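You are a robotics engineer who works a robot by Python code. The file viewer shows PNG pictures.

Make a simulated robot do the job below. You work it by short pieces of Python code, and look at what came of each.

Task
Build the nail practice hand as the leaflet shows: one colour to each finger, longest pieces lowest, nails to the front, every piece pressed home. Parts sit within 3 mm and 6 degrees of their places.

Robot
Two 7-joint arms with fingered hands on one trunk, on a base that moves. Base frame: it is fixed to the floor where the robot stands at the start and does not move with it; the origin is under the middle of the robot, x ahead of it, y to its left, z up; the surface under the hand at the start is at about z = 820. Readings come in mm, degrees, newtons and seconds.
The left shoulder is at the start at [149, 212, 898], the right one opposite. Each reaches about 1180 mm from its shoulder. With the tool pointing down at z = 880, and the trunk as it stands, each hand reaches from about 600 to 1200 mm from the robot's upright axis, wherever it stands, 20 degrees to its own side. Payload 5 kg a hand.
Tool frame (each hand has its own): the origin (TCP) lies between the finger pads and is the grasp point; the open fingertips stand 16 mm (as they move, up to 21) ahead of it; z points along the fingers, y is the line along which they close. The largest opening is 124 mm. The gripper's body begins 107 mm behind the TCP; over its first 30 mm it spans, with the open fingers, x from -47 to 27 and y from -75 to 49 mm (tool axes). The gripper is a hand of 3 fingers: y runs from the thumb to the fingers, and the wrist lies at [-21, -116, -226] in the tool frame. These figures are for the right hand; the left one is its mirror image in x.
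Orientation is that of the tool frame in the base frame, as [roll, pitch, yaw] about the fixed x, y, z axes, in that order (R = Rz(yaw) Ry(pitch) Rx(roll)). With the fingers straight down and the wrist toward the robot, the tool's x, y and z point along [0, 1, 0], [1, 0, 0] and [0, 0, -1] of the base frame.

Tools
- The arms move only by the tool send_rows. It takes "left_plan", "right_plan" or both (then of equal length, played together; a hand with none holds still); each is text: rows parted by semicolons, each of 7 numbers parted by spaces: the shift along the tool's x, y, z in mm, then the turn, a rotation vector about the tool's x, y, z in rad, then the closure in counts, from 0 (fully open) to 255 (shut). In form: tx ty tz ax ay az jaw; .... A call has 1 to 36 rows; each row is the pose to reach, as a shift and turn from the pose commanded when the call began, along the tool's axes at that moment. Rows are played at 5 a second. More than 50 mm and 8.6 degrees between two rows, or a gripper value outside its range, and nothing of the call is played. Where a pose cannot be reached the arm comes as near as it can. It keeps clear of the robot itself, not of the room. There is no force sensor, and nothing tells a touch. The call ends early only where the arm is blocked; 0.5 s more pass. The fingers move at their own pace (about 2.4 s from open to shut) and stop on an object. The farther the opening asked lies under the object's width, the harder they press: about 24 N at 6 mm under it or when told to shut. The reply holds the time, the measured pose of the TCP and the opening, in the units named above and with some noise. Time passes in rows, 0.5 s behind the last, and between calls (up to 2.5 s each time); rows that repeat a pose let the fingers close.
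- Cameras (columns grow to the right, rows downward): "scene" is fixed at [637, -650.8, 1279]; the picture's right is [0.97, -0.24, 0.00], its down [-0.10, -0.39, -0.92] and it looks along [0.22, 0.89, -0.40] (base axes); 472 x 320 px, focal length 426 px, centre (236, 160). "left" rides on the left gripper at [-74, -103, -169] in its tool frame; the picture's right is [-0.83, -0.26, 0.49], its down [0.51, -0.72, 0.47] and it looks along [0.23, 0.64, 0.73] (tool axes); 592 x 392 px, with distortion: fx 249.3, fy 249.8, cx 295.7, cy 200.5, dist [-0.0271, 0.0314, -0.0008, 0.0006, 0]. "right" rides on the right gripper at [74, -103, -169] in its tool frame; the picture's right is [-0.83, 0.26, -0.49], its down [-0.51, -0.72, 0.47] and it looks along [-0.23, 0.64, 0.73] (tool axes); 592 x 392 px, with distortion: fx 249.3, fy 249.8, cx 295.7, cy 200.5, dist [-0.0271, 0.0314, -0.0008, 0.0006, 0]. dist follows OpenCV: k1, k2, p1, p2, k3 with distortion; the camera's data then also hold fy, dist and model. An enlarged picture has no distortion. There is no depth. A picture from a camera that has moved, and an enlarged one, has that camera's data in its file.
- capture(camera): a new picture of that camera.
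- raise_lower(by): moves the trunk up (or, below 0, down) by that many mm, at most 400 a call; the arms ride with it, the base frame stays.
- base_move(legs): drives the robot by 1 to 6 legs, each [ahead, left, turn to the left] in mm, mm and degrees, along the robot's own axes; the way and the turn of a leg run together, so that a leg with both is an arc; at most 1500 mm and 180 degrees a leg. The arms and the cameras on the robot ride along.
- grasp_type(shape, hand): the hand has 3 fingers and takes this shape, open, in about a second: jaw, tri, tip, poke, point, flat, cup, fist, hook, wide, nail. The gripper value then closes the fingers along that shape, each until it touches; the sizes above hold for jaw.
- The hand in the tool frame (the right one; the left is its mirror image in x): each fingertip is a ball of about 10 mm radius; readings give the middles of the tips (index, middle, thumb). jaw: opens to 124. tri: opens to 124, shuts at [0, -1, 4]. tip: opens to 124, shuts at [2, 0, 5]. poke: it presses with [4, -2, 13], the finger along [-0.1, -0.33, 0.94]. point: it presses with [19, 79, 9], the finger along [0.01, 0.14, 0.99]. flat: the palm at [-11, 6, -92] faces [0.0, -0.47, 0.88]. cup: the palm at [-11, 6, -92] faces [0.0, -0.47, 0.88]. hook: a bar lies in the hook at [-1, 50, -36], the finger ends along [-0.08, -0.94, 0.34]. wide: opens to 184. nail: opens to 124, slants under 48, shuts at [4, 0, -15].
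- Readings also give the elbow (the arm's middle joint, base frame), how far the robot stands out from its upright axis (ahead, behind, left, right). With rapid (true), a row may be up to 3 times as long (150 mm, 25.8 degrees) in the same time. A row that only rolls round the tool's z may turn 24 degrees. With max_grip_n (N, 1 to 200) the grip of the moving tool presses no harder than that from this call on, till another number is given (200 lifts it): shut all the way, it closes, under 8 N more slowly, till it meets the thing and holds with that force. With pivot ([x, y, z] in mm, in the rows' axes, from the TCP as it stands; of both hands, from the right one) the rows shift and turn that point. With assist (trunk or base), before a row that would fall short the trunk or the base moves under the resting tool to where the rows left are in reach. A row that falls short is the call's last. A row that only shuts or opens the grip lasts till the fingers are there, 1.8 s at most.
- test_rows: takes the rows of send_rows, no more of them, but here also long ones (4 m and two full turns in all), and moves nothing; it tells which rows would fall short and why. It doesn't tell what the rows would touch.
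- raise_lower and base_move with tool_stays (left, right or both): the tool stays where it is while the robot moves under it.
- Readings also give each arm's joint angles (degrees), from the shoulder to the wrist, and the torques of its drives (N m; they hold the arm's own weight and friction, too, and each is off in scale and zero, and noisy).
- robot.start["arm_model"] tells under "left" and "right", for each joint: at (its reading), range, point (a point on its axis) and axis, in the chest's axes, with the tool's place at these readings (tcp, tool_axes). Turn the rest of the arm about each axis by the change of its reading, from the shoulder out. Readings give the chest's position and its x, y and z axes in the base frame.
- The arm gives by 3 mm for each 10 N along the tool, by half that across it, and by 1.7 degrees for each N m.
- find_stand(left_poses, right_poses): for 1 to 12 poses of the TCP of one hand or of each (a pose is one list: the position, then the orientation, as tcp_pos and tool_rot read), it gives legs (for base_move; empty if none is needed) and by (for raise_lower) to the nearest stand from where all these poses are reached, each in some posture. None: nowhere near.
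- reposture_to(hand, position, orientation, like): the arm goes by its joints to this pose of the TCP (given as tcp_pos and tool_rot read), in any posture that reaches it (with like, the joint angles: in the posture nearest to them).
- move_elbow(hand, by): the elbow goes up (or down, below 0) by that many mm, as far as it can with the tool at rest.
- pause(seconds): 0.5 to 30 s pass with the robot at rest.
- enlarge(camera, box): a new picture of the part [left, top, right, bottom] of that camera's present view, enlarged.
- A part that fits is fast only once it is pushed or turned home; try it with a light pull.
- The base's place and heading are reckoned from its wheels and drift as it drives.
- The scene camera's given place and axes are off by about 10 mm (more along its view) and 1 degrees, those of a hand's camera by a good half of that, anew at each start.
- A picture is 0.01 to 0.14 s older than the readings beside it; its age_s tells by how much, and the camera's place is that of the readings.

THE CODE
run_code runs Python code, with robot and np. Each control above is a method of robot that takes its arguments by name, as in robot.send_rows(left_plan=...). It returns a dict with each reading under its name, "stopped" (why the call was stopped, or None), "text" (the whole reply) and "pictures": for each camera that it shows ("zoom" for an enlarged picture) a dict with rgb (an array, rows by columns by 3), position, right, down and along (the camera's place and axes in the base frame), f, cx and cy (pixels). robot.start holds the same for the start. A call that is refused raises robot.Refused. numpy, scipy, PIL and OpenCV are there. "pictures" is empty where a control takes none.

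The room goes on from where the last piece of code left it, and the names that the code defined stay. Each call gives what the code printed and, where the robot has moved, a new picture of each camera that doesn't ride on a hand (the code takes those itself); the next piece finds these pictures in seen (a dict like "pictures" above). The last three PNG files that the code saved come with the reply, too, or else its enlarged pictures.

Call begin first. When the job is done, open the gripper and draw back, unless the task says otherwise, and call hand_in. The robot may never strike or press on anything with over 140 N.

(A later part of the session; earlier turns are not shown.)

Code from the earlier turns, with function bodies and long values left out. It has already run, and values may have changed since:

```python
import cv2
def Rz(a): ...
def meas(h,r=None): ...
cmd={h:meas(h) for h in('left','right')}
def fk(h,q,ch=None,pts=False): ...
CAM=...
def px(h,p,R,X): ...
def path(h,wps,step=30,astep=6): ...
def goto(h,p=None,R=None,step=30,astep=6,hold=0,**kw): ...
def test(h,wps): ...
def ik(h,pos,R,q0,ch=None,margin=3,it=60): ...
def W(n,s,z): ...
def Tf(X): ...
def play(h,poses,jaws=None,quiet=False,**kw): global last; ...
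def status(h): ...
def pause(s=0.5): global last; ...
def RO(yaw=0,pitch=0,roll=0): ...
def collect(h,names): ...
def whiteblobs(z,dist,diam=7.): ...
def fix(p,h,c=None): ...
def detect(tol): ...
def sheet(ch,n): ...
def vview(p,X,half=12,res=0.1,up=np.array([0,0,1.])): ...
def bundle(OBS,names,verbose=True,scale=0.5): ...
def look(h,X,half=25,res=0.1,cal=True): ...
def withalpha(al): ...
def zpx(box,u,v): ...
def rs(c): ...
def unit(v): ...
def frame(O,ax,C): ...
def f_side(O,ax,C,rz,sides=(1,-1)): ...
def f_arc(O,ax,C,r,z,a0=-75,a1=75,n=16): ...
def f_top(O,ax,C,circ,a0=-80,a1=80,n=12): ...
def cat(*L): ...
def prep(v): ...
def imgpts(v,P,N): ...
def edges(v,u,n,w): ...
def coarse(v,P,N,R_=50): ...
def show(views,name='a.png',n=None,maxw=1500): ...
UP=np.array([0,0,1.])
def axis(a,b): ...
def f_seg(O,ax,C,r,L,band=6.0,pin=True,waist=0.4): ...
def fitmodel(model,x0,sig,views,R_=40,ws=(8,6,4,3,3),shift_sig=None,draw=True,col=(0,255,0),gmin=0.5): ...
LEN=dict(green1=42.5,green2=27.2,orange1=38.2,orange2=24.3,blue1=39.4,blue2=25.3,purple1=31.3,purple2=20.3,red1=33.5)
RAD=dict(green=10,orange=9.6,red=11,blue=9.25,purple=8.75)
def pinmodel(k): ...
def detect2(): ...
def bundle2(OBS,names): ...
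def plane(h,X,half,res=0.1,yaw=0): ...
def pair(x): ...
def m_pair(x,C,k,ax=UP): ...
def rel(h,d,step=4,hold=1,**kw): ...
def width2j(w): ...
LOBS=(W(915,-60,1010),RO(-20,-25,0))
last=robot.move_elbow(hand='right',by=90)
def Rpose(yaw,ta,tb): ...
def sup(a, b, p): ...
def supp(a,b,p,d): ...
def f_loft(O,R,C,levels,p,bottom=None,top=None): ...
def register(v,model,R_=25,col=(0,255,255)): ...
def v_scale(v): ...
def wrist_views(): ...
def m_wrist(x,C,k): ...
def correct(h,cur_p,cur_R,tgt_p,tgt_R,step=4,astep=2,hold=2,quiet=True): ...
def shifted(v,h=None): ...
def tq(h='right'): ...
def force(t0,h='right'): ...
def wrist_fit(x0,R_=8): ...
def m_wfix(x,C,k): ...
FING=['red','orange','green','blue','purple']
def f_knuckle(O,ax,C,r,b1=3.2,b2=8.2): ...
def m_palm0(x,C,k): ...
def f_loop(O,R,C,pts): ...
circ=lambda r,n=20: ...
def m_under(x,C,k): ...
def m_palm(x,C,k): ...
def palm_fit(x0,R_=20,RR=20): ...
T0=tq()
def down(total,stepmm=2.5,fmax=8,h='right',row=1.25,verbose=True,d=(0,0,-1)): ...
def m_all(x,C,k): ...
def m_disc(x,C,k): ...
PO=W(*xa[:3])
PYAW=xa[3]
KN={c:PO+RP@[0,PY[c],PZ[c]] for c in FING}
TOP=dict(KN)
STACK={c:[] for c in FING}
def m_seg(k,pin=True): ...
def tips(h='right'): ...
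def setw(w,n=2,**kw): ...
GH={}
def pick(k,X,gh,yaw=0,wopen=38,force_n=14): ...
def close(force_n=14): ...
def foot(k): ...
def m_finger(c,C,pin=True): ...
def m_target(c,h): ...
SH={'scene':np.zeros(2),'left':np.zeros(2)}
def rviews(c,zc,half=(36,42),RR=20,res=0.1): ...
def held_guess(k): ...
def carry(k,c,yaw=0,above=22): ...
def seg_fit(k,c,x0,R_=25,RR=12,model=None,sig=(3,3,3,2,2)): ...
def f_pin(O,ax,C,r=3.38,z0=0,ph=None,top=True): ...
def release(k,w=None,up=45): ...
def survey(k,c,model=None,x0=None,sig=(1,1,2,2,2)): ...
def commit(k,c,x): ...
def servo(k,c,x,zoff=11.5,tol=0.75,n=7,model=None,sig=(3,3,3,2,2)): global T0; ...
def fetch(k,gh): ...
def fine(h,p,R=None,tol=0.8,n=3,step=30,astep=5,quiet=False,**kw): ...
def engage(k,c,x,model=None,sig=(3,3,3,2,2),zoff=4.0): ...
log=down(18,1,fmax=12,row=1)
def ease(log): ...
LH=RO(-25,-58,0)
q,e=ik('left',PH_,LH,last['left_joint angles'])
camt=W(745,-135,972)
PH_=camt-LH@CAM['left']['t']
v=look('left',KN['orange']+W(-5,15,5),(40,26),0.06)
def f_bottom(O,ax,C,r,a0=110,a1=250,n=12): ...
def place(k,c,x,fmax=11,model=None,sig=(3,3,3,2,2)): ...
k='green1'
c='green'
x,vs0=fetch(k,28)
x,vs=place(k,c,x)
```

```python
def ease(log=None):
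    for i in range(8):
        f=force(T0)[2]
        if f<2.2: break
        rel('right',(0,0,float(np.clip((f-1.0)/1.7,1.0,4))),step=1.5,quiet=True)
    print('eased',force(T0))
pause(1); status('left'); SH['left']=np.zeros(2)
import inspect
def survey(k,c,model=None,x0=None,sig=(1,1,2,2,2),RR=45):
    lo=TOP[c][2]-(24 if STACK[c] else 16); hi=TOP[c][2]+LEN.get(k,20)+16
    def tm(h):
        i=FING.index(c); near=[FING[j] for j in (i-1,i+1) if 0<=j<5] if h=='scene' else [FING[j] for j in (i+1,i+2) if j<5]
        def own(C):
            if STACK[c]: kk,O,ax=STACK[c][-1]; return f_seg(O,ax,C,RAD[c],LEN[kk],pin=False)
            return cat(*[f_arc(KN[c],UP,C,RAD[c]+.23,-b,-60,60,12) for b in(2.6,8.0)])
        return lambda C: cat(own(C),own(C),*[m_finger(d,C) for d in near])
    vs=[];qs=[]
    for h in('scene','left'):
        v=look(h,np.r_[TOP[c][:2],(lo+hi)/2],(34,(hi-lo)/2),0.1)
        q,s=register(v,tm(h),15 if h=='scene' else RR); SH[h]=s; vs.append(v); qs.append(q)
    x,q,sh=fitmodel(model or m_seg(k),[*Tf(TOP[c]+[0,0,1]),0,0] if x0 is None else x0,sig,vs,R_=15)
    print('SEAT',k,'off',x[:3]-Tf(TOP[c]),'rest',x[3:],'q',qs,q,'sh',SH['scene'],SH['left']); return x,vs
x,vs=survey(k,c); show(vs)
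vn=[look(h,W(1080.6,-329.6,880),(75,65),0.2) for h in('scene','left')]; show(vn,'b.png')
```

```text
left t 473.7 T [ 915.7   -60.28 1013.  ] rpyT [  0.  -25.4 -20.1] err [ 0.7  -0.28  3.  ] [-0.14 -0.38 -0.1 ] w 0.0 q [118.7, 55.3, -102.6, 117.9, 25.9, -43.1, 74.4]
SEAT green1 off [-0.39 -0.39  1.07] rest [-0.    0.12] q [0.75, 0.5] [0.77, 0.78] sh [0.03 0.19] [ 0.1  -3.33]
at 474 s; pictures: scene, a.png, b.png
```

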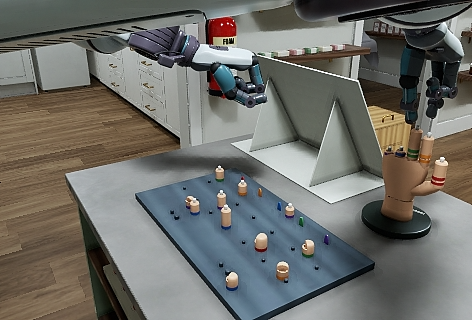

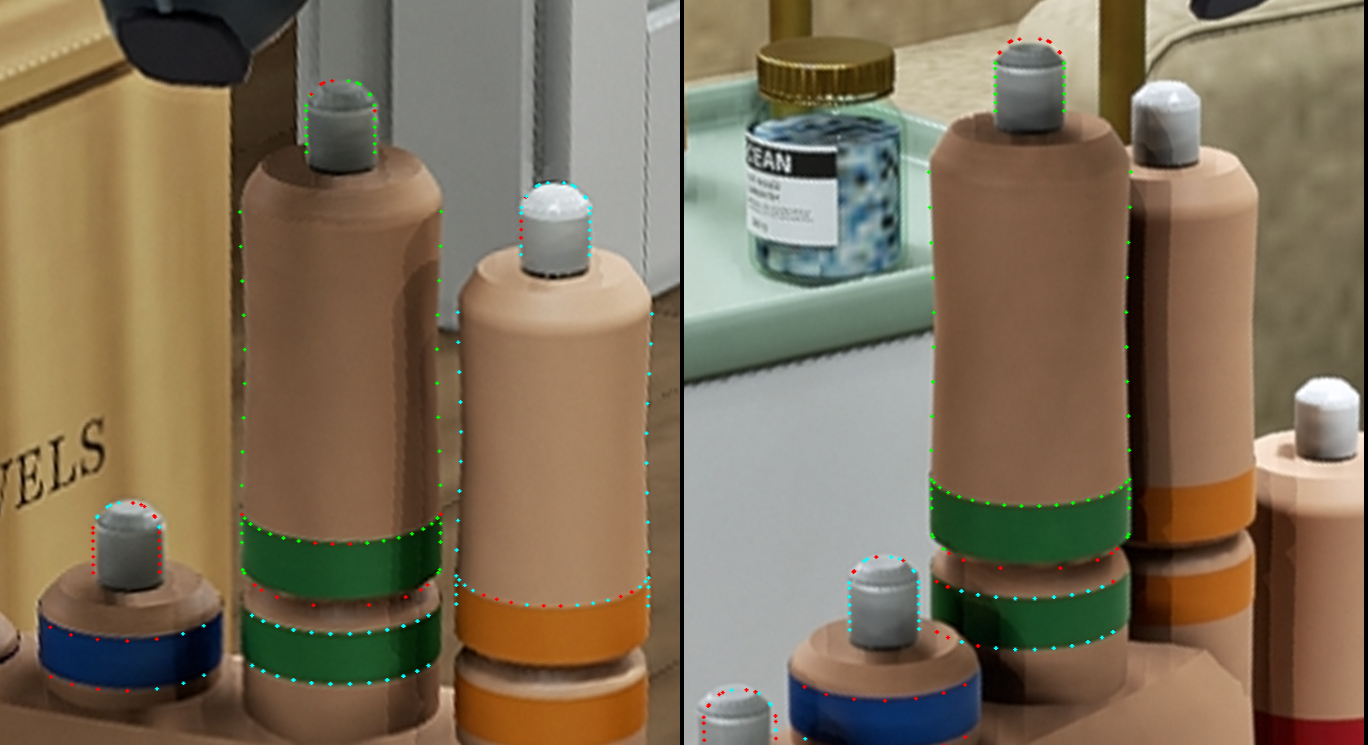

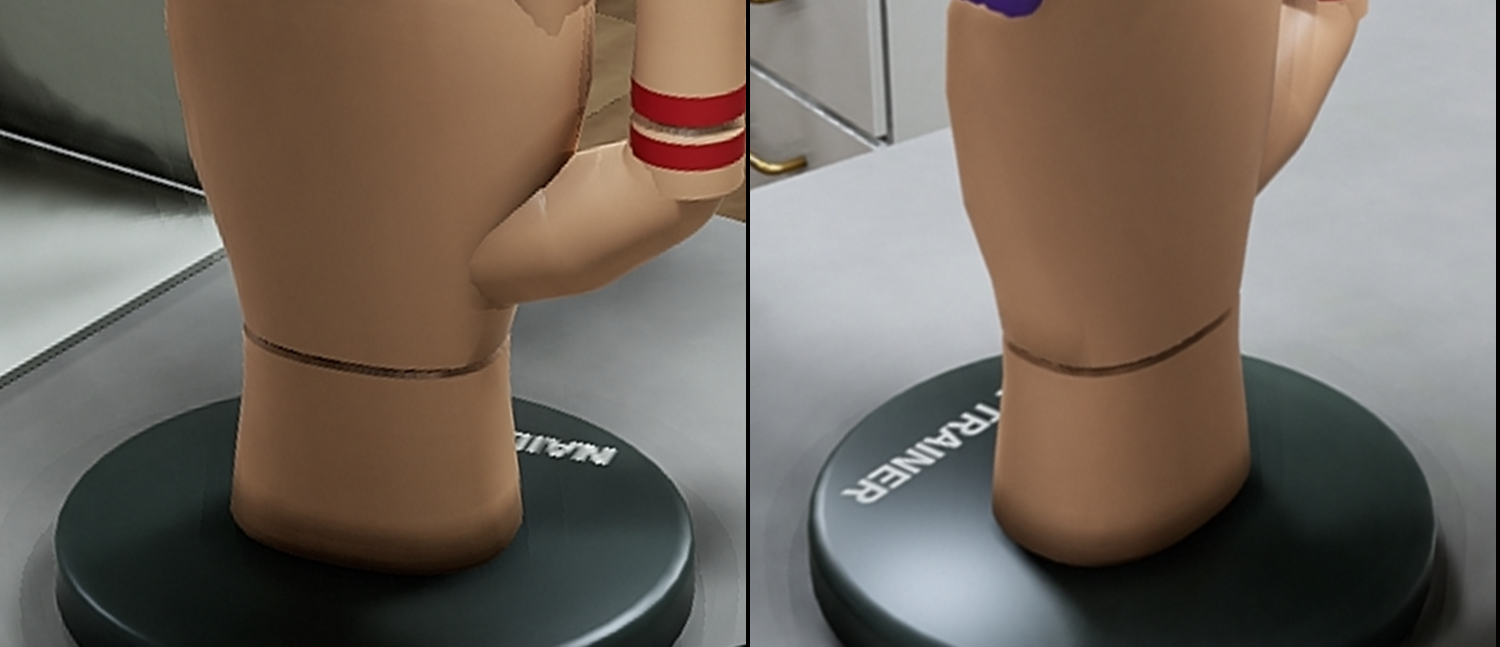

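```python
commit(k,c,x)
def rviews(c,zc,half=(36,42),RR=20,res=0.1):
    vs=[];qs=[]
    for h in('scene','left'):
        v=look(h,np.r_[TOP[c][:2],zc],half,res); s0=SH[h] if h=='scene' else np.zeros(2); v['cx']+=s0[0]/res; v['cy']+=s0[1]/res
        q,s=register(v,m_target(c,h),RR if h=='scene' else 42); SH[h]=s0+s*10*res; vs.append(v); qs.append(q)
    return vs,qs
def fetch(k,gh,fn=18):
    c=k[:-1]; pick(k,foot(k),gh,wopen=2*RAD[c]+17)
    v0=look('right',foot(k)+[0,0,22],(36,36),0.15)
    close(fn); assert 2*RAD[c]-9<last['right_grip_width']<2*RAD[c]+1
    rel('right',(0,0,15),step=4,quiet=True); rel('right',(0,0,100),step=20,quiet=True)
    assert 2*RAD[c]-9<last['right_grip_width']<2*RAD[c]+1
    carry(k,c); x,vs,q,qs=seg_fit(k,c,[*held_guess(k),0,0],R_=40,RR=20,sig=(3,3,3,4,4)); return x,[v0]+vs
def carry(k,c,yaw=0,above=22):
    R=RO(yaw); a,b=tips(); t=TOP[c]+[0,0,above]-R@((a+b)/2+[0,0,GH[k]])-W(1.5,-1.5,0)
    zs=max(max(TOP[d][2] for d in FING)+GH[k]+30+(25 if k[0] in'tn' else 0),t[2]+20); p0=meas('right')[0]
    play('right',path('right',[(np.r_[p0[:2],max(p0[2],980)],None),(np.r_[(t-W(90,0,0))[:2],zs],R),(np.r_[t[:2],zs],R)],step=25,astep=5),quiet=True)
    if np.linalg.norm(meas('left')[0]-LOBS[0])>20: goto('left',*LOBS,step=30,astep=5,quiet=True)
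    fine('right',np.r_[t[:2],zs],R,tol=1.5,n=2,quiet=True)
    goto('right',cmd['right'][0]+[0,0,t[2]-zs],R,step=6,hold=2,quiet=True); pause(.5)
k='blue1';c='blue'; x,vs0=fetch(k,26); show(vs0,'b.png')
x,vs=place(k,c,x,fmax=9); show(vs)
```

```text
right at [ 768.82 -193.17  863.3 ] miss [-0.44 -0.38 -0.7 ] rot [-0.1 -0.1 -0.1] w 34.7 n 2
closed 12.4 [[4.7, 12.5, 4.7], [-13.7, -4.5, -67.8], [-1.3, -18.4, 3.0]]
off [ 0.65 -1.11 24.73] rest [1.17 0.32] q [0.68, 0.73] [0.56, 0.59] sh [ 0.39 -0.12] [-0.41  1.13] tcp [1079.73 -321.22 1024.2 ]
off [ 0.23 -0.77 12.21] rest [ 2.04 -0.43] q [0.57, 0.68] [0.5, 0.59] sh [ 0.4  -0.03] [-0.31  1.12] tcp [1080.16 -320.51 1011.  ]
off [ 0.3   0.01 11.87] rest [ 1.29 -1.05] q [0.59, 0.65] [0.67, 0.55] sh [ 0.39 -0.03] [-0.4   1.12] tcp [1078.99 -321.62 1011.5 ]
engaged F [ 0.29 -0.01 -0.64]
off [-0.55 -0.19  5.53] rest [ 0.76 -0.72] q [0.52, 0.48] [0.5, 0.59] sh [0.04 0.01] [-0.78  1.15] tcp [1079.69 -320.68 1005.6 ]
press z [1004.9 1003.4  999.8 1000.5 1000.2 1000.   999.9  999.7] F [-0.23 -0.42 -0.33  3.12  5.43  7.    8.43 11.37]
off [-0.2  -0.68  1.34] rest [0.22 0.05] q [0.43, 0.39] [0.62, 0.45] sh [-0.09  0.12] [-0.45 -0.14] tcp [1079.22 -318.77  999.7 ]
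eased [ 2.95  2.36 -0.47]
released 33.8
SEAT blue1 off [-0.43 -0.66  0.93] rest [ 0.28 -0.04] q [0.57, 0.53] [0.59, 0.72] sh [ 0.14 -0.03] [-1.33  0.23]
at 523 s; pictures: scene, b.png, a.png
```

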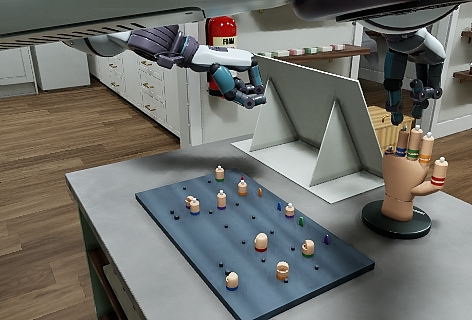

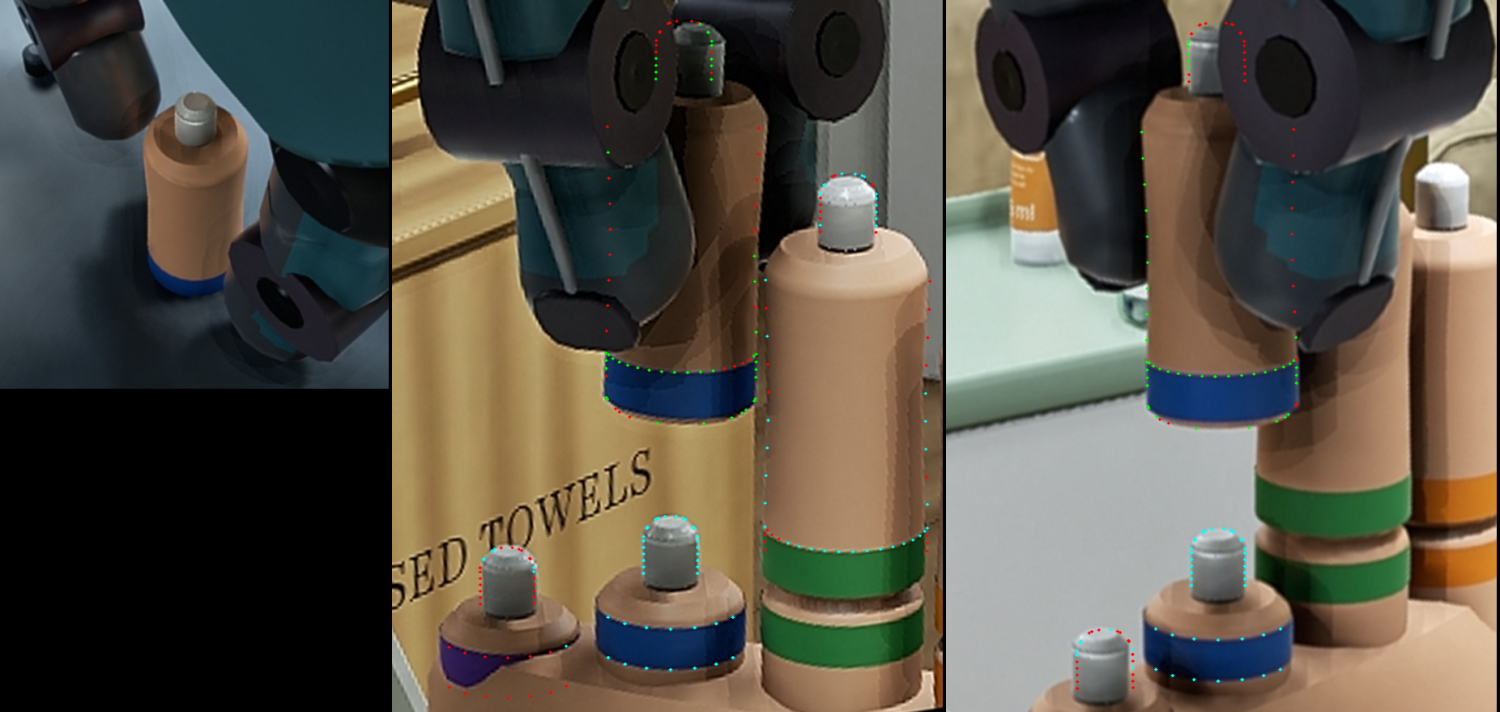

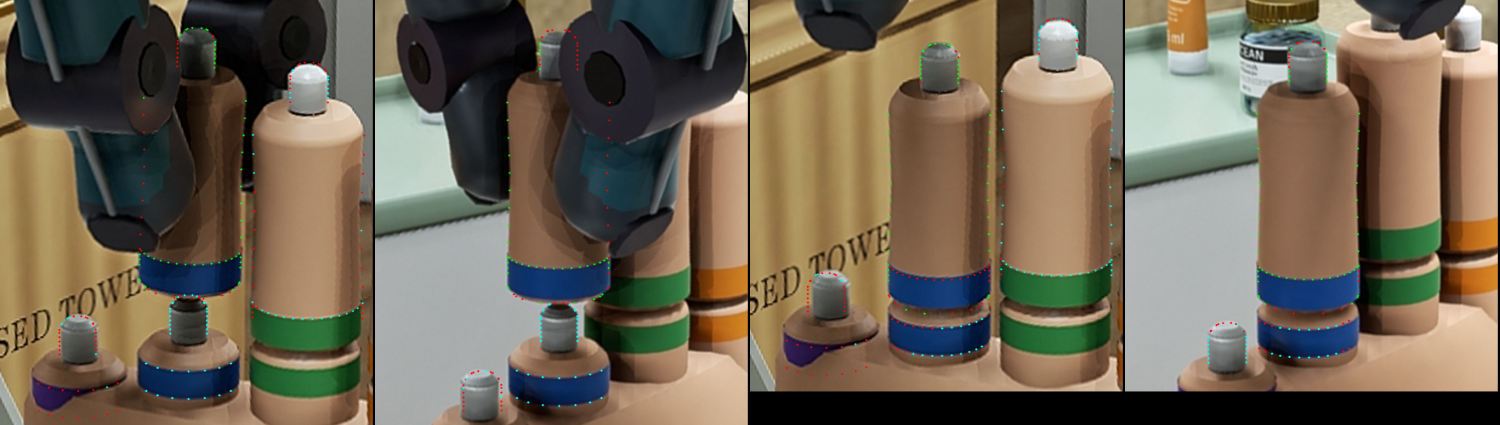

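```python
commit(k,c,x)
LEN['green1']=42.3; LEN['blue1']=39.2
AXY={c:Tf(KN[c]) for c in FING}
def rebuild():
    for c in FING:
        KN[c]=W(*AXY[c]); O=KN[c].copy(); new=[]
        for kk,_,_ in STACK[c]:
            O=O+[0,0,1.0]; new.append((kk,O.copy(),UP)); O=O+[0,0,LEN.get(kk,0)]
        STACK[c]=new; TOP[c]=O if not(new and new[-1][0][0]=='t') else new[-1][1]-[0,0,1.0]
def m_column(c,X,C):
    L=[f_arc(X,UP,C,RAD[c]+.1,-b,-55,55,7) for b in((2.6,8.0) if c!='purple' else (2.6,))]; O=X.copy(); n=len(STACK[c])
    for i,(kk,_,_) in enumerate(STACK[c]):
        O=O+[0,0,1.0]
        if kk[0]=='t': L.append(f_arc(O,UP,C,RAD[c],6))
        else: L.append(f_seg(O,UP,C,RAD[c],LEN[kk],pin=i==n-1)); O=O+[0,0,LEN[kk]]
    if not n: L.append(f_pin(O,UP,C))
    return cat(*L)
def refit(cams=('scene','left','right'),zc=985,hz=58):
    vs=[look(h,W(1085,-344,zc),(62,hz),0.1) for h in cams]
    def m(x,C,j): return cat(*[m_column(c,W(*x[3*i:3*i+3]),C) for i,c in enumerate(FING)])
    x0=np.concatenate([AXY[c] for c in FING])
    x,q,sh=fitmodel(m,x0,[.4]*15,vs,R_=45,shift_sig=1.5); print((x-x0).reshape(5,3),q,sh)
    for i,c in enumerate(FING): AXY[c]=x[3*i:3*i+3]
    rebuild(); SH['scene']=sh[0]; return vs
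goto('right',W(1000,-400,1100),RO(0),step=20,hold=2,quiet=True); pause(.5)
vs=refit(); show(vs)
P5=np.array([AXY[c] for c in FING]); pf=np.polyfit(P5[:,1],P5[:,0],1); print(np.degrees(np.arctan(-pf[0])),P5[:,0]-np.polyval(pf,P5[:,1]),np.linalg.norm(np.diff(P5[:,:2],axis=0),axis=1),P5[:,2])
```

```text
[[-1.84 -0.22 -0.44]
 [-0.68  0.   -0.19]
 [ 0.04  0.2  -0.09]
 [ 0.98  0.38 -0.07]
 [ 1.18  0.11  0.45]] [0.89, 0.6, 0.42] [[0.18 0.04]
 [0.35 0.3 ]
 [0.54 3.49]]
14.128397579054994 [-0.15  0.07  0.08  0.3  -0.3 ] [29.97 22.5  22.98 21.74] [936.91 971.16 975.26 971.27 964.7 ]
at 526 s; pictures: scene, a.png
```

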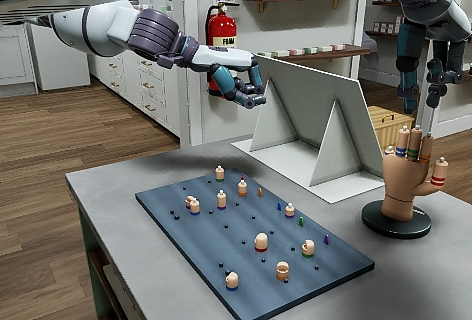

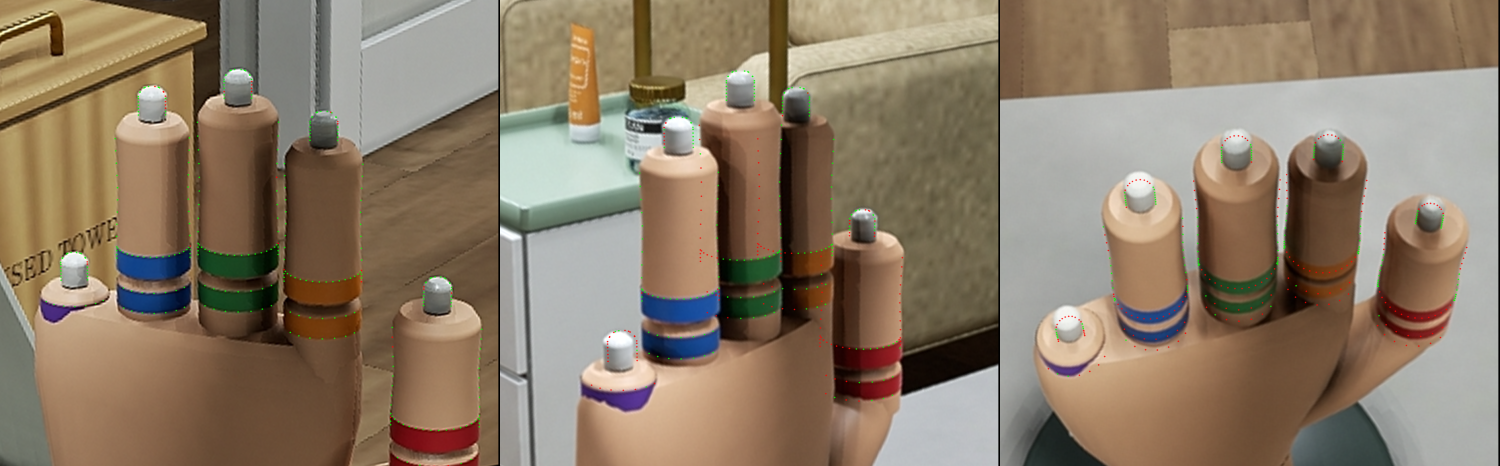

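```python
NY=dict(red=-65.0,orange=-35.0,green=-12.5,blue=10.5,purple=32.4); NZ=dict(red=58,orange=92,green=96,blue=92,purple=85)
ROW=np.array([*Tf(PO),PYAW])
def setrow(r):
    for c in FING: AXY[c]=r[:3]+Rz(r[3])@[0,NY[c],NZ[c]]
def refit(cams=('scene','left','right'),zc=985,hz=58,R_=30,vs=None):
    global ROW,PYAW
    vs=vs or [look(h,W(1085,-344,zc),(62,hz),0.1) for h in cams]
    for v in vs: v.pop('ov',None)
    def m(x,C,j): return cat(*[m_column(c,W(*(x[:3]+Rz(x[3])@[0,NY[c],NZ[c]])),C) for c in FING])
    x,q,sh=fitmodel(m,ROW,[1,1,.5,2],vs,R_=R_,shift_sig=1.0,ws=(12,10,8,6,4,3,3)); print(x,q,sh.ravel())
    ROW=x; PYAW=x[3]; setrow(x); rebuild(); SH['scene']=sh[0]; return vs
vs=refit(vs=vs,R_=20); show(vs)
vd=look('scene',W(1080.6,-329.6,880),(75,65),0.2)
g0=cv2.cvtColor(vn[0]['rgb'],cv2.COLOR_RGB2GRAY);g1=cv2.cvtColor(vd['rgb'],cv2.COLOR_RGB2GRAY)
show([np.dstack([g0,g1,g1])],'b.png')
```

```text
[1080.48 -328.7   879.4    13.29] [0.9, 0.68, 0.82] [ 0.76 -0.25 -0.67  0.16  0.15  0.74]
at 526 s; pictures: a.png, b.png
```

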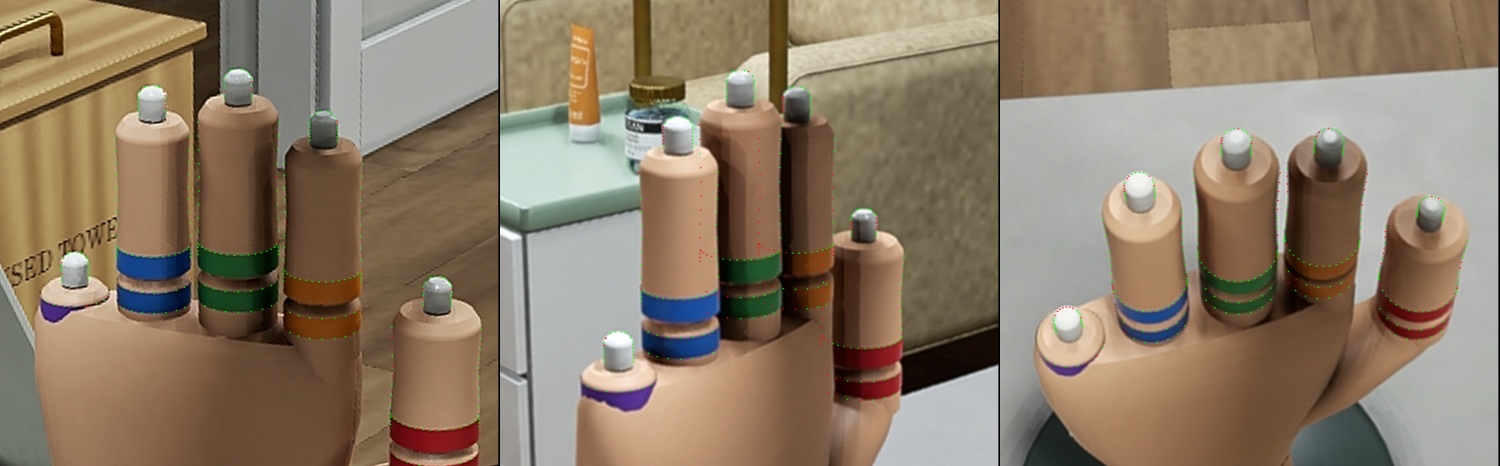

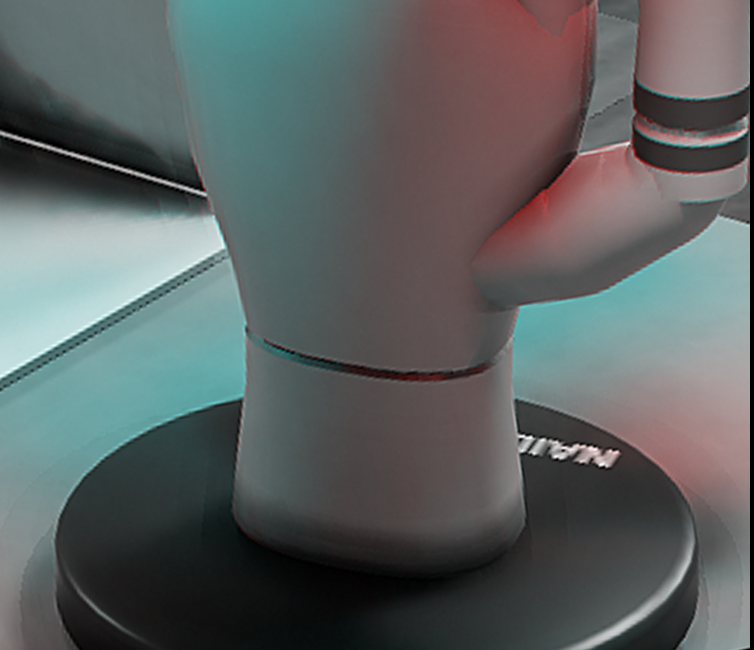

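```python
def commit(k,c,x=None):
    STACK[c].append((k,None,UP)); rebuild()
k='purple1';c='purple'; x,vs0=fetch(k,21,15); show(vs0,'b.png')
x,vs=place(k,c,x,fmax=9); show(vs)
```

```text
right at [ 796.54 -124.44  857.5 ] miss [-0.63 -0.21 -1.5 ] rot [ 0.  -0.   0.2] w 34.3 n 3
closed 14.7 [[2.6, 13.9, 5.5], [-11.9, -4.9, -67.2], [0.1, -17.7, 2.6]]
off [ 1.37  1.07 25.86] rest [ 1.17 -0.66] q [0.8, 0.76] [0.55, 0.58] sh [ 0.73 -0.17] [-0.78 -0.46] tcp [1074.08 -297.6  1013.3 ]
off [ 0.03 -0.05 10.44] rest [ 1.47 -0.59] q [0.72, 0.61] [0.58, 0.54] sh [ 0.73 -0.17] [-0.86 -0.49] tcp [1073.85 -298.37  999.1 ]
engaged F [ 1.11  1.08 -0.12]
off [-0.54 -0.34  4.74] rest [ 1.82 -1.53] q [0.55, 0.32] [0.59, 0.5] sh [ 1.08 -0.  ] [-0.2  -0.55] tcp [1073.08 -299.91  993.3 ]
press z [990.8 988.5 988.3 988.3 988.2 988.  987.8] F [0.34 0.61 2.59 2.21 5.   8.95 9.9 ]
off [-1.33 -0.89  1.52] rest [0.35 0.  ] q [0.51, 0.32] [0.55, 0.33] sh [ 0.4  -0.06] [-1.22 -1.12] tcp [1073.35 -298.32  987.8 ]
eased [-0.48  0.73  1.78]
released 33.9
SEAT purple1 off [-0.27  0.09  0.99] rest [ 0.13 -0.1 ] q [0.67, 0.5] [0.85, 0.79] sh [ 0.58 -0.12] [-0.06 -0.05]
at 572 s; pictures: scene, b.png, a.png
```

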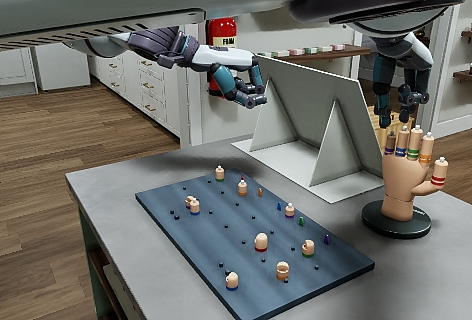

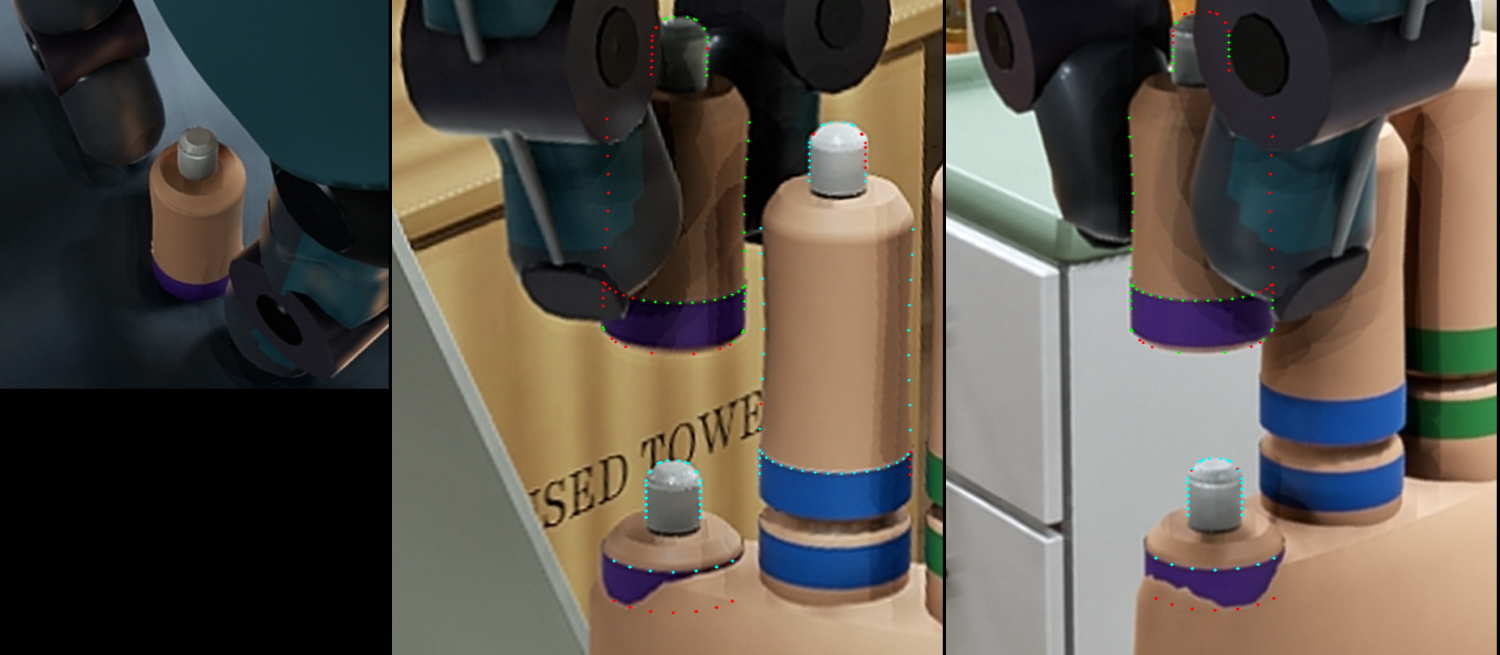

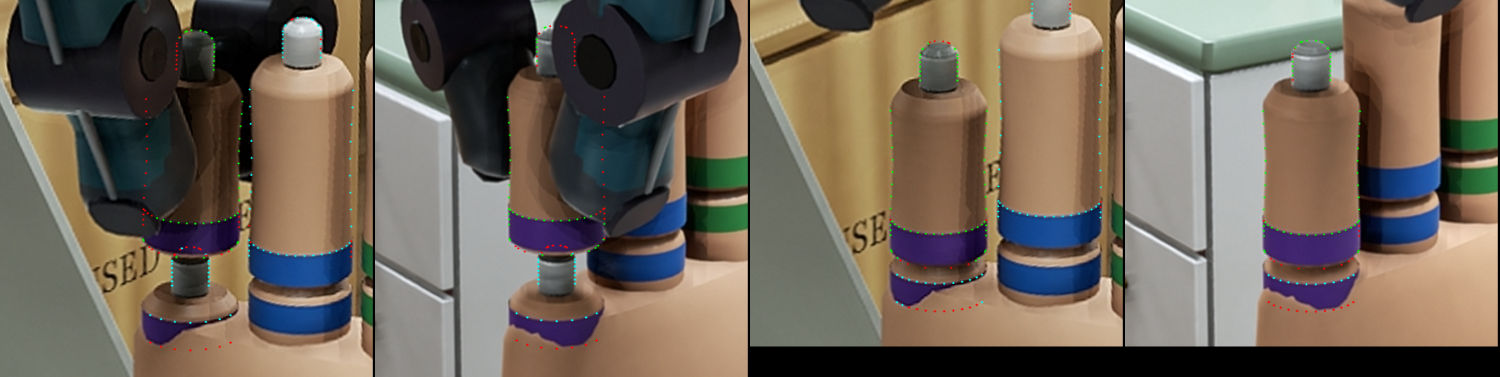

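```python
commit(k,c); rel('right',(-40,0,40),step=15,quiet=True); pause(.5); vs=refit(('scene','left'))
k='purple2';c='purple'; x,vs0=fetch(k,13.5,15); show(vs0,'b.png')
x,vs,ok=servo(k,c,x); show(vs); print(ok)
```

```text
[1079.86 -328.89  879.92   13.97] [0.88, 0.69] [ 0.79  0.   -0.87  0.33]
right at [ 895.55 -223.16  852.1 ] miss [-1.6   0.16  0.6 ] rot [ 0.  -0.   0.2] w 36.0 n 3
closed 11.8 [[3.3, 14.5, 4.8], [-12.4, -4.9, -68.6], [-0.6, -17.6, 3.0]]
off [-2.05 -1.55 21.35] rest [2.97 0.18] q [0.62, 0.62] [0.54, 0.49] sh [0.8  0.28] [-1.11 -0.21] tcp [1072.32 -300.   1035.7 ]
off [-0.3  -0.06 11.25] rest [-0.02  0.28] q [0.6, 0.55] [0.59, 0.35] sh [0.8  0.23] [-1.1  0.2] tcp [1072.48 -299.1  1026.4 ]
True
at 605 s; pictures: scene, b.png, a.png
```

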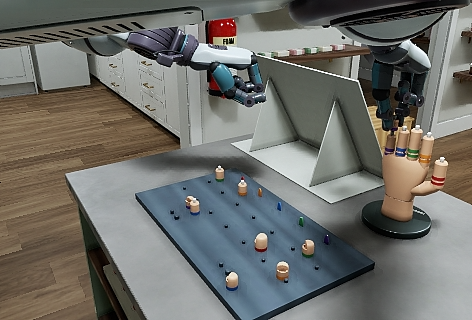

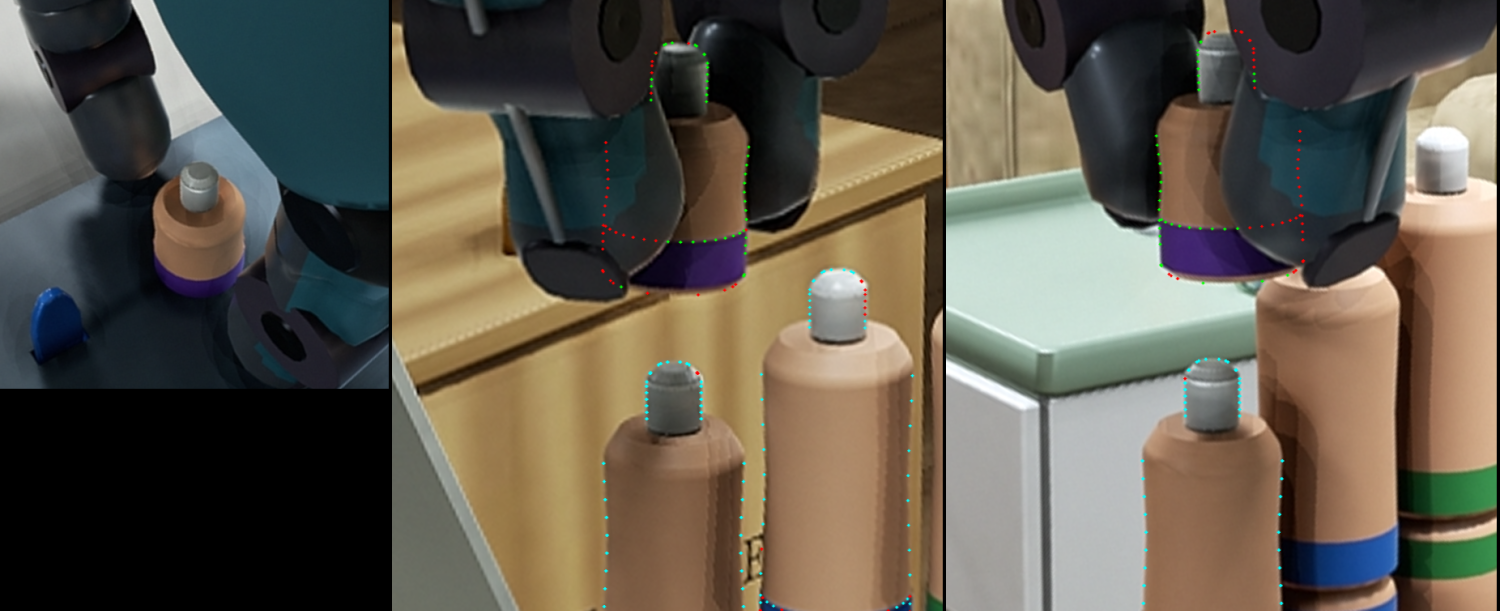

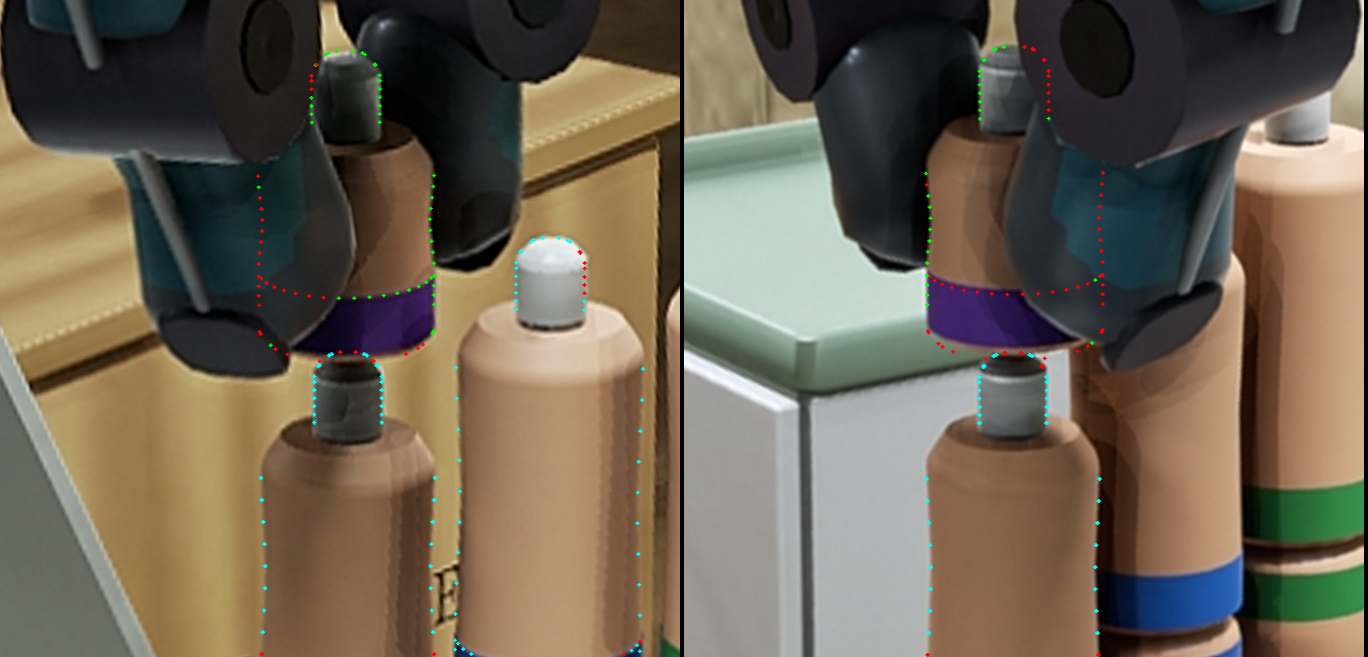

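```python
def f_bottom(O,ax,C,r,a0=110,a1=250,n=12): return f_top(O,ax,C,[(r,0.3),(r-.8,-0.65)],a0,a1,n)
def seg_fit(k,c,x0,R_=25,RR=12,model=None,sig=(3,3,3,2,2)):
    lo=TOP[c][2]-(LEN[STACK[c][-1][0]]+6 if STACK[c] else 14); hi=x0[2]+LEN.get(k,22)+12
    vs,qs=rviews(c,(lo+hi)/2,(34,(hi-lo)/2),RR=RR)
    x,q,sh=fitmodel(model or m_seg(k),x0,sig,vs,R_=R_)
    print('off',x[:3]-Tf(TOP[c]),'rest',x[3:],'q',qs,q,'sh',SH['scene'],SH['left'],'tcp',Tf(meas('right')[0])); return x,vs,q,qs
def finish(k,c,x,fmax=9,model=None,sig=(3,3,3,2,2)):
    x,vs,f=engage(k,c,x,model=model,sig=sig)
    if x[2]-TOP[c][2]>7.0 or f[2]>3.5: show(vs); raise RuntimeError('not engaged')
    log=down(18,1.5,fmax=fmax,row=.75,verbose=False); pause(.5); print('press z',log[:,3],'F',log[:,6])
    x,vs,q,qs=seg_fit(k,c,[*Tf(TOP[c]+[0,0,1]),0,0,*x[5:]],R_=12,RR=15,model=model,sig=sig)
    if x[2]-TOP[c][2]>1.8: show(vs); raise RuntimeError('not home')
    ease(log); release(k); rel('right',(-30,0,25),step=15,quiet=True); pause(.5)
    xs,vs2=survey(k,c,model=model,x0=[*Tf(TOP[c]+[0,0,1]),0,0,*x[5:]],sig=(1,1,2,*sig[3:])); return xs,vs+vs2
def survey(k,c,model=None,x0=None,sig=(1,1,2,2,2),RR=40):
    lo=TOP[c][2]-(LEN[STACK[c][-1][0]]+8 if STACK[c] else 16); hi=TOP[c][2]+LEN.get(k,22)+14
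    def tm(h):
        i=FING.index(c); near=[FING[j] for j in (i-1,i+1) if 0<=j<5] if h=='scene' else [FING[j] for j in (i+1,i+2) if j<5]
        def own(C):
            if STACK[c]: kk,O,ax=STACK[c][-1]; return f_seg(O,ax,C,RAD[c],LEN[kk],pin=False)
            return cat(*[f_arc(KN[c],UP,C,RAD[c]+.23,-b,-60,60,12) for b in(2.6,8.0)])
        return lambda C: cat(own(C),own(C),*[m_finger(d,C) for d in near])
    vs=[];qs=[]
    for h in('scene','left'):
        v=look(h,np.r_[TOP[c][:2],(lo+hi)/2],(34,(hi-lo)/2),0.1)
        q,s=register(v,tm(h),22 if h=='scene' else RR); SH[h]=s; vs.append(v); qs.append(q)
    x,q,sh=fitmodel(model or m_seg(k),[*Tf(TOP[c]+[0,0,1]),0,0] if x0 is None else x0,sig,vs,R_=15)
    print('SEAT',k,'off',x[:3]-Tf(TOP[c]),'rest',x[3:],'q',qs,q,'sh',SH['scene'],SH['left']); return x,vs
x,vs=finish(k,c,x); show(vs)
```

```text
engaged F [ 1.69  1.79 -0.88]
off [0.53 0.35 4.6 ] rest [-0.15  0.39] q [0.71, 0.65] [0.56, 0.45] sh [0.78 0.16] [-1.13 -0.35] tcp [1073.62 -297.05 1019.  ]
press z [1019.  1015.7 1015.4 1015.4 1015.1 1014.7 1014.5 1014.4] F [-0.64 -0.13 -0.86  0.69  3.77  5.41  8.67  9.25]
off [0.17 0.12 0.81] rest [-0.42  0.2 ] q [0.67, 0.67] [0.47, 0.46] sh [0.05 0.2 ] [-1.47 -0.02] tcp [1073.12 -298.04 1014.4 ]
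eased [3.82 1.94 2.15]
released 34.2
SEAT purple2 off [-0.09 -0.05  0.87] rest [0.6  0.23] q [0.89, 0.93] [0.91, 0.85] sh [0.74 0.15] [ 0.81 -0.99]
at 621 s; pictures: scene, a.png
```

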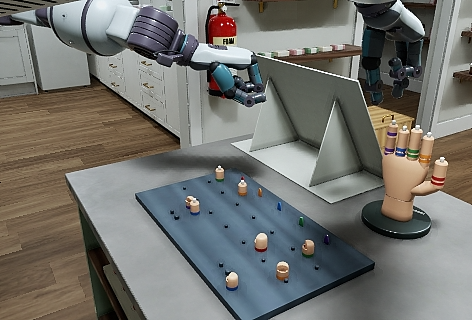

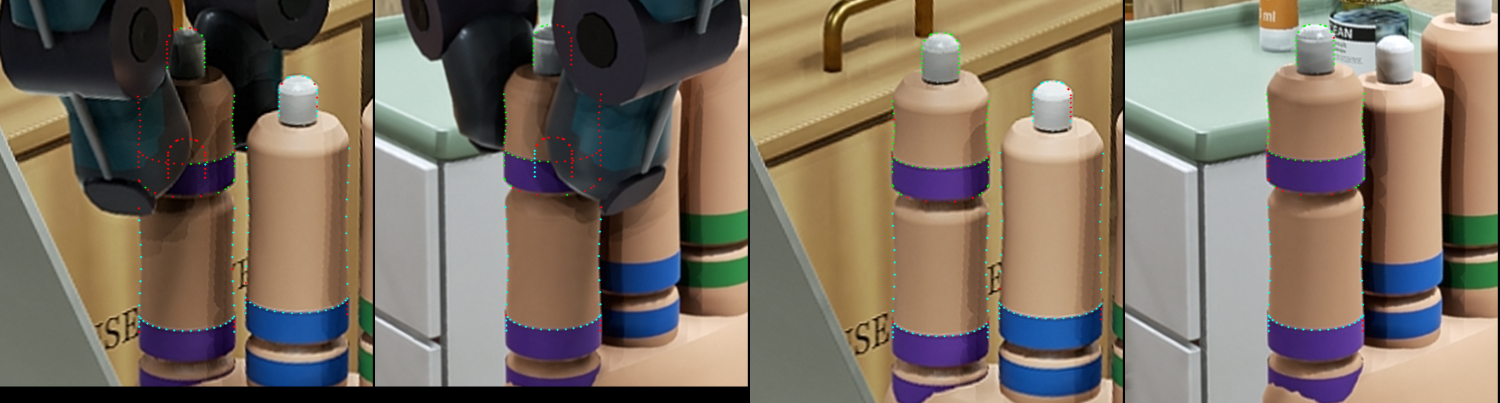

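```python
def place(k,c,x,fmax=9,model=None,sig=(3,3,3,2,2)):
    x,vs1,ok=servo(k,c,x,model=model,sig=sig)
    if not ok: show(vs1); raise RuntimeError('servo')
    xs,vs=finish(k,c,x,fmax,model,sig); return xs,vs1+vs[2:]
commit(k,c); vs=refit(('scene','left'),zc=995,hz=62)
k='orange2';c='orange'; x,vs0=fetch(k,15.5,15); show(vs0,'b.png')
x,vs=place(k,c,x); show(vs)
```

```text
[1079.34 -328.76  880.28   14.16] [0.87, 0.69] [ 1.17  0.21  0.55 -0.92]
right at [866.88 -93.55 853.8 ] miss [ 0.05 -0.58  0.3 ] rot [-0.3 -0.1  0. ] w 37.3 n 2
closed 16.0 [[2.0, 15.7, 5.0], [-12.7, -4.8, -67.2], [0.1, -17.1, 3.4]]
off [-1.27  0.82 23.72] rest [0.73 0.65] q [0.78, 0.62] [0.49, 0.64] sh [1.2  0.22] [-0.62 -0.85] tcp [1088.4  -361.93 1052.2 ]
off [-1.57  0.02 11.2 ] rest [0.83 0.58] q [0.76, 0.55] [0.5, 0.62] sh [1.23 0.22] [-0.48 -0.83] tcp [1087.27 -363.26 1040.3 ]
off [-0.24  0.44 11.19] rest [0.93 0.54] q [0.77, 0.56] [0.45, 0.63] sh [1.24 0.22] [-0.5  -0.83] tcp [1087.99 -362.95 1040.5 ]
engaged F [-0.94 -0.99 -0.31]
off [-0.32  0.06  4.36] rest [0.94 0.71] q [0.6, 0.52] [0.49, 0.54] sh [1.22 0.22] [-0.53 -0.84] tcp [1089.11 -363.39 1033.6 ]
press z [1032.5 1030.1 1028.6 1028.9 1029.9 1029.7 1029.4 1029.3 1029. ] F [-0.51  0.11  0.34  2.05  4.29  5.7   7.87  8.66 13.03]
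off [ 0.02 -0.02  0.91] rest [0.22 0.8 ] q [0.57, 0.35] [0.5, 0.44] sh [1.19 0.24] [-1.57  0.44] tcp [1088.98 -362.1  1029.  ]
eased [-0.72 -1.67  1.74]
released 34.6
SEAT orange2 off [-0.09 -0.03  0.94] rest [ 0.31 -0.04] q [0.76, 0.56] [0.88, 0.77] sh [1.07 0.23] [-1.73 -0.56]
at 670 s; pictures: scene, b.png, a.png
```

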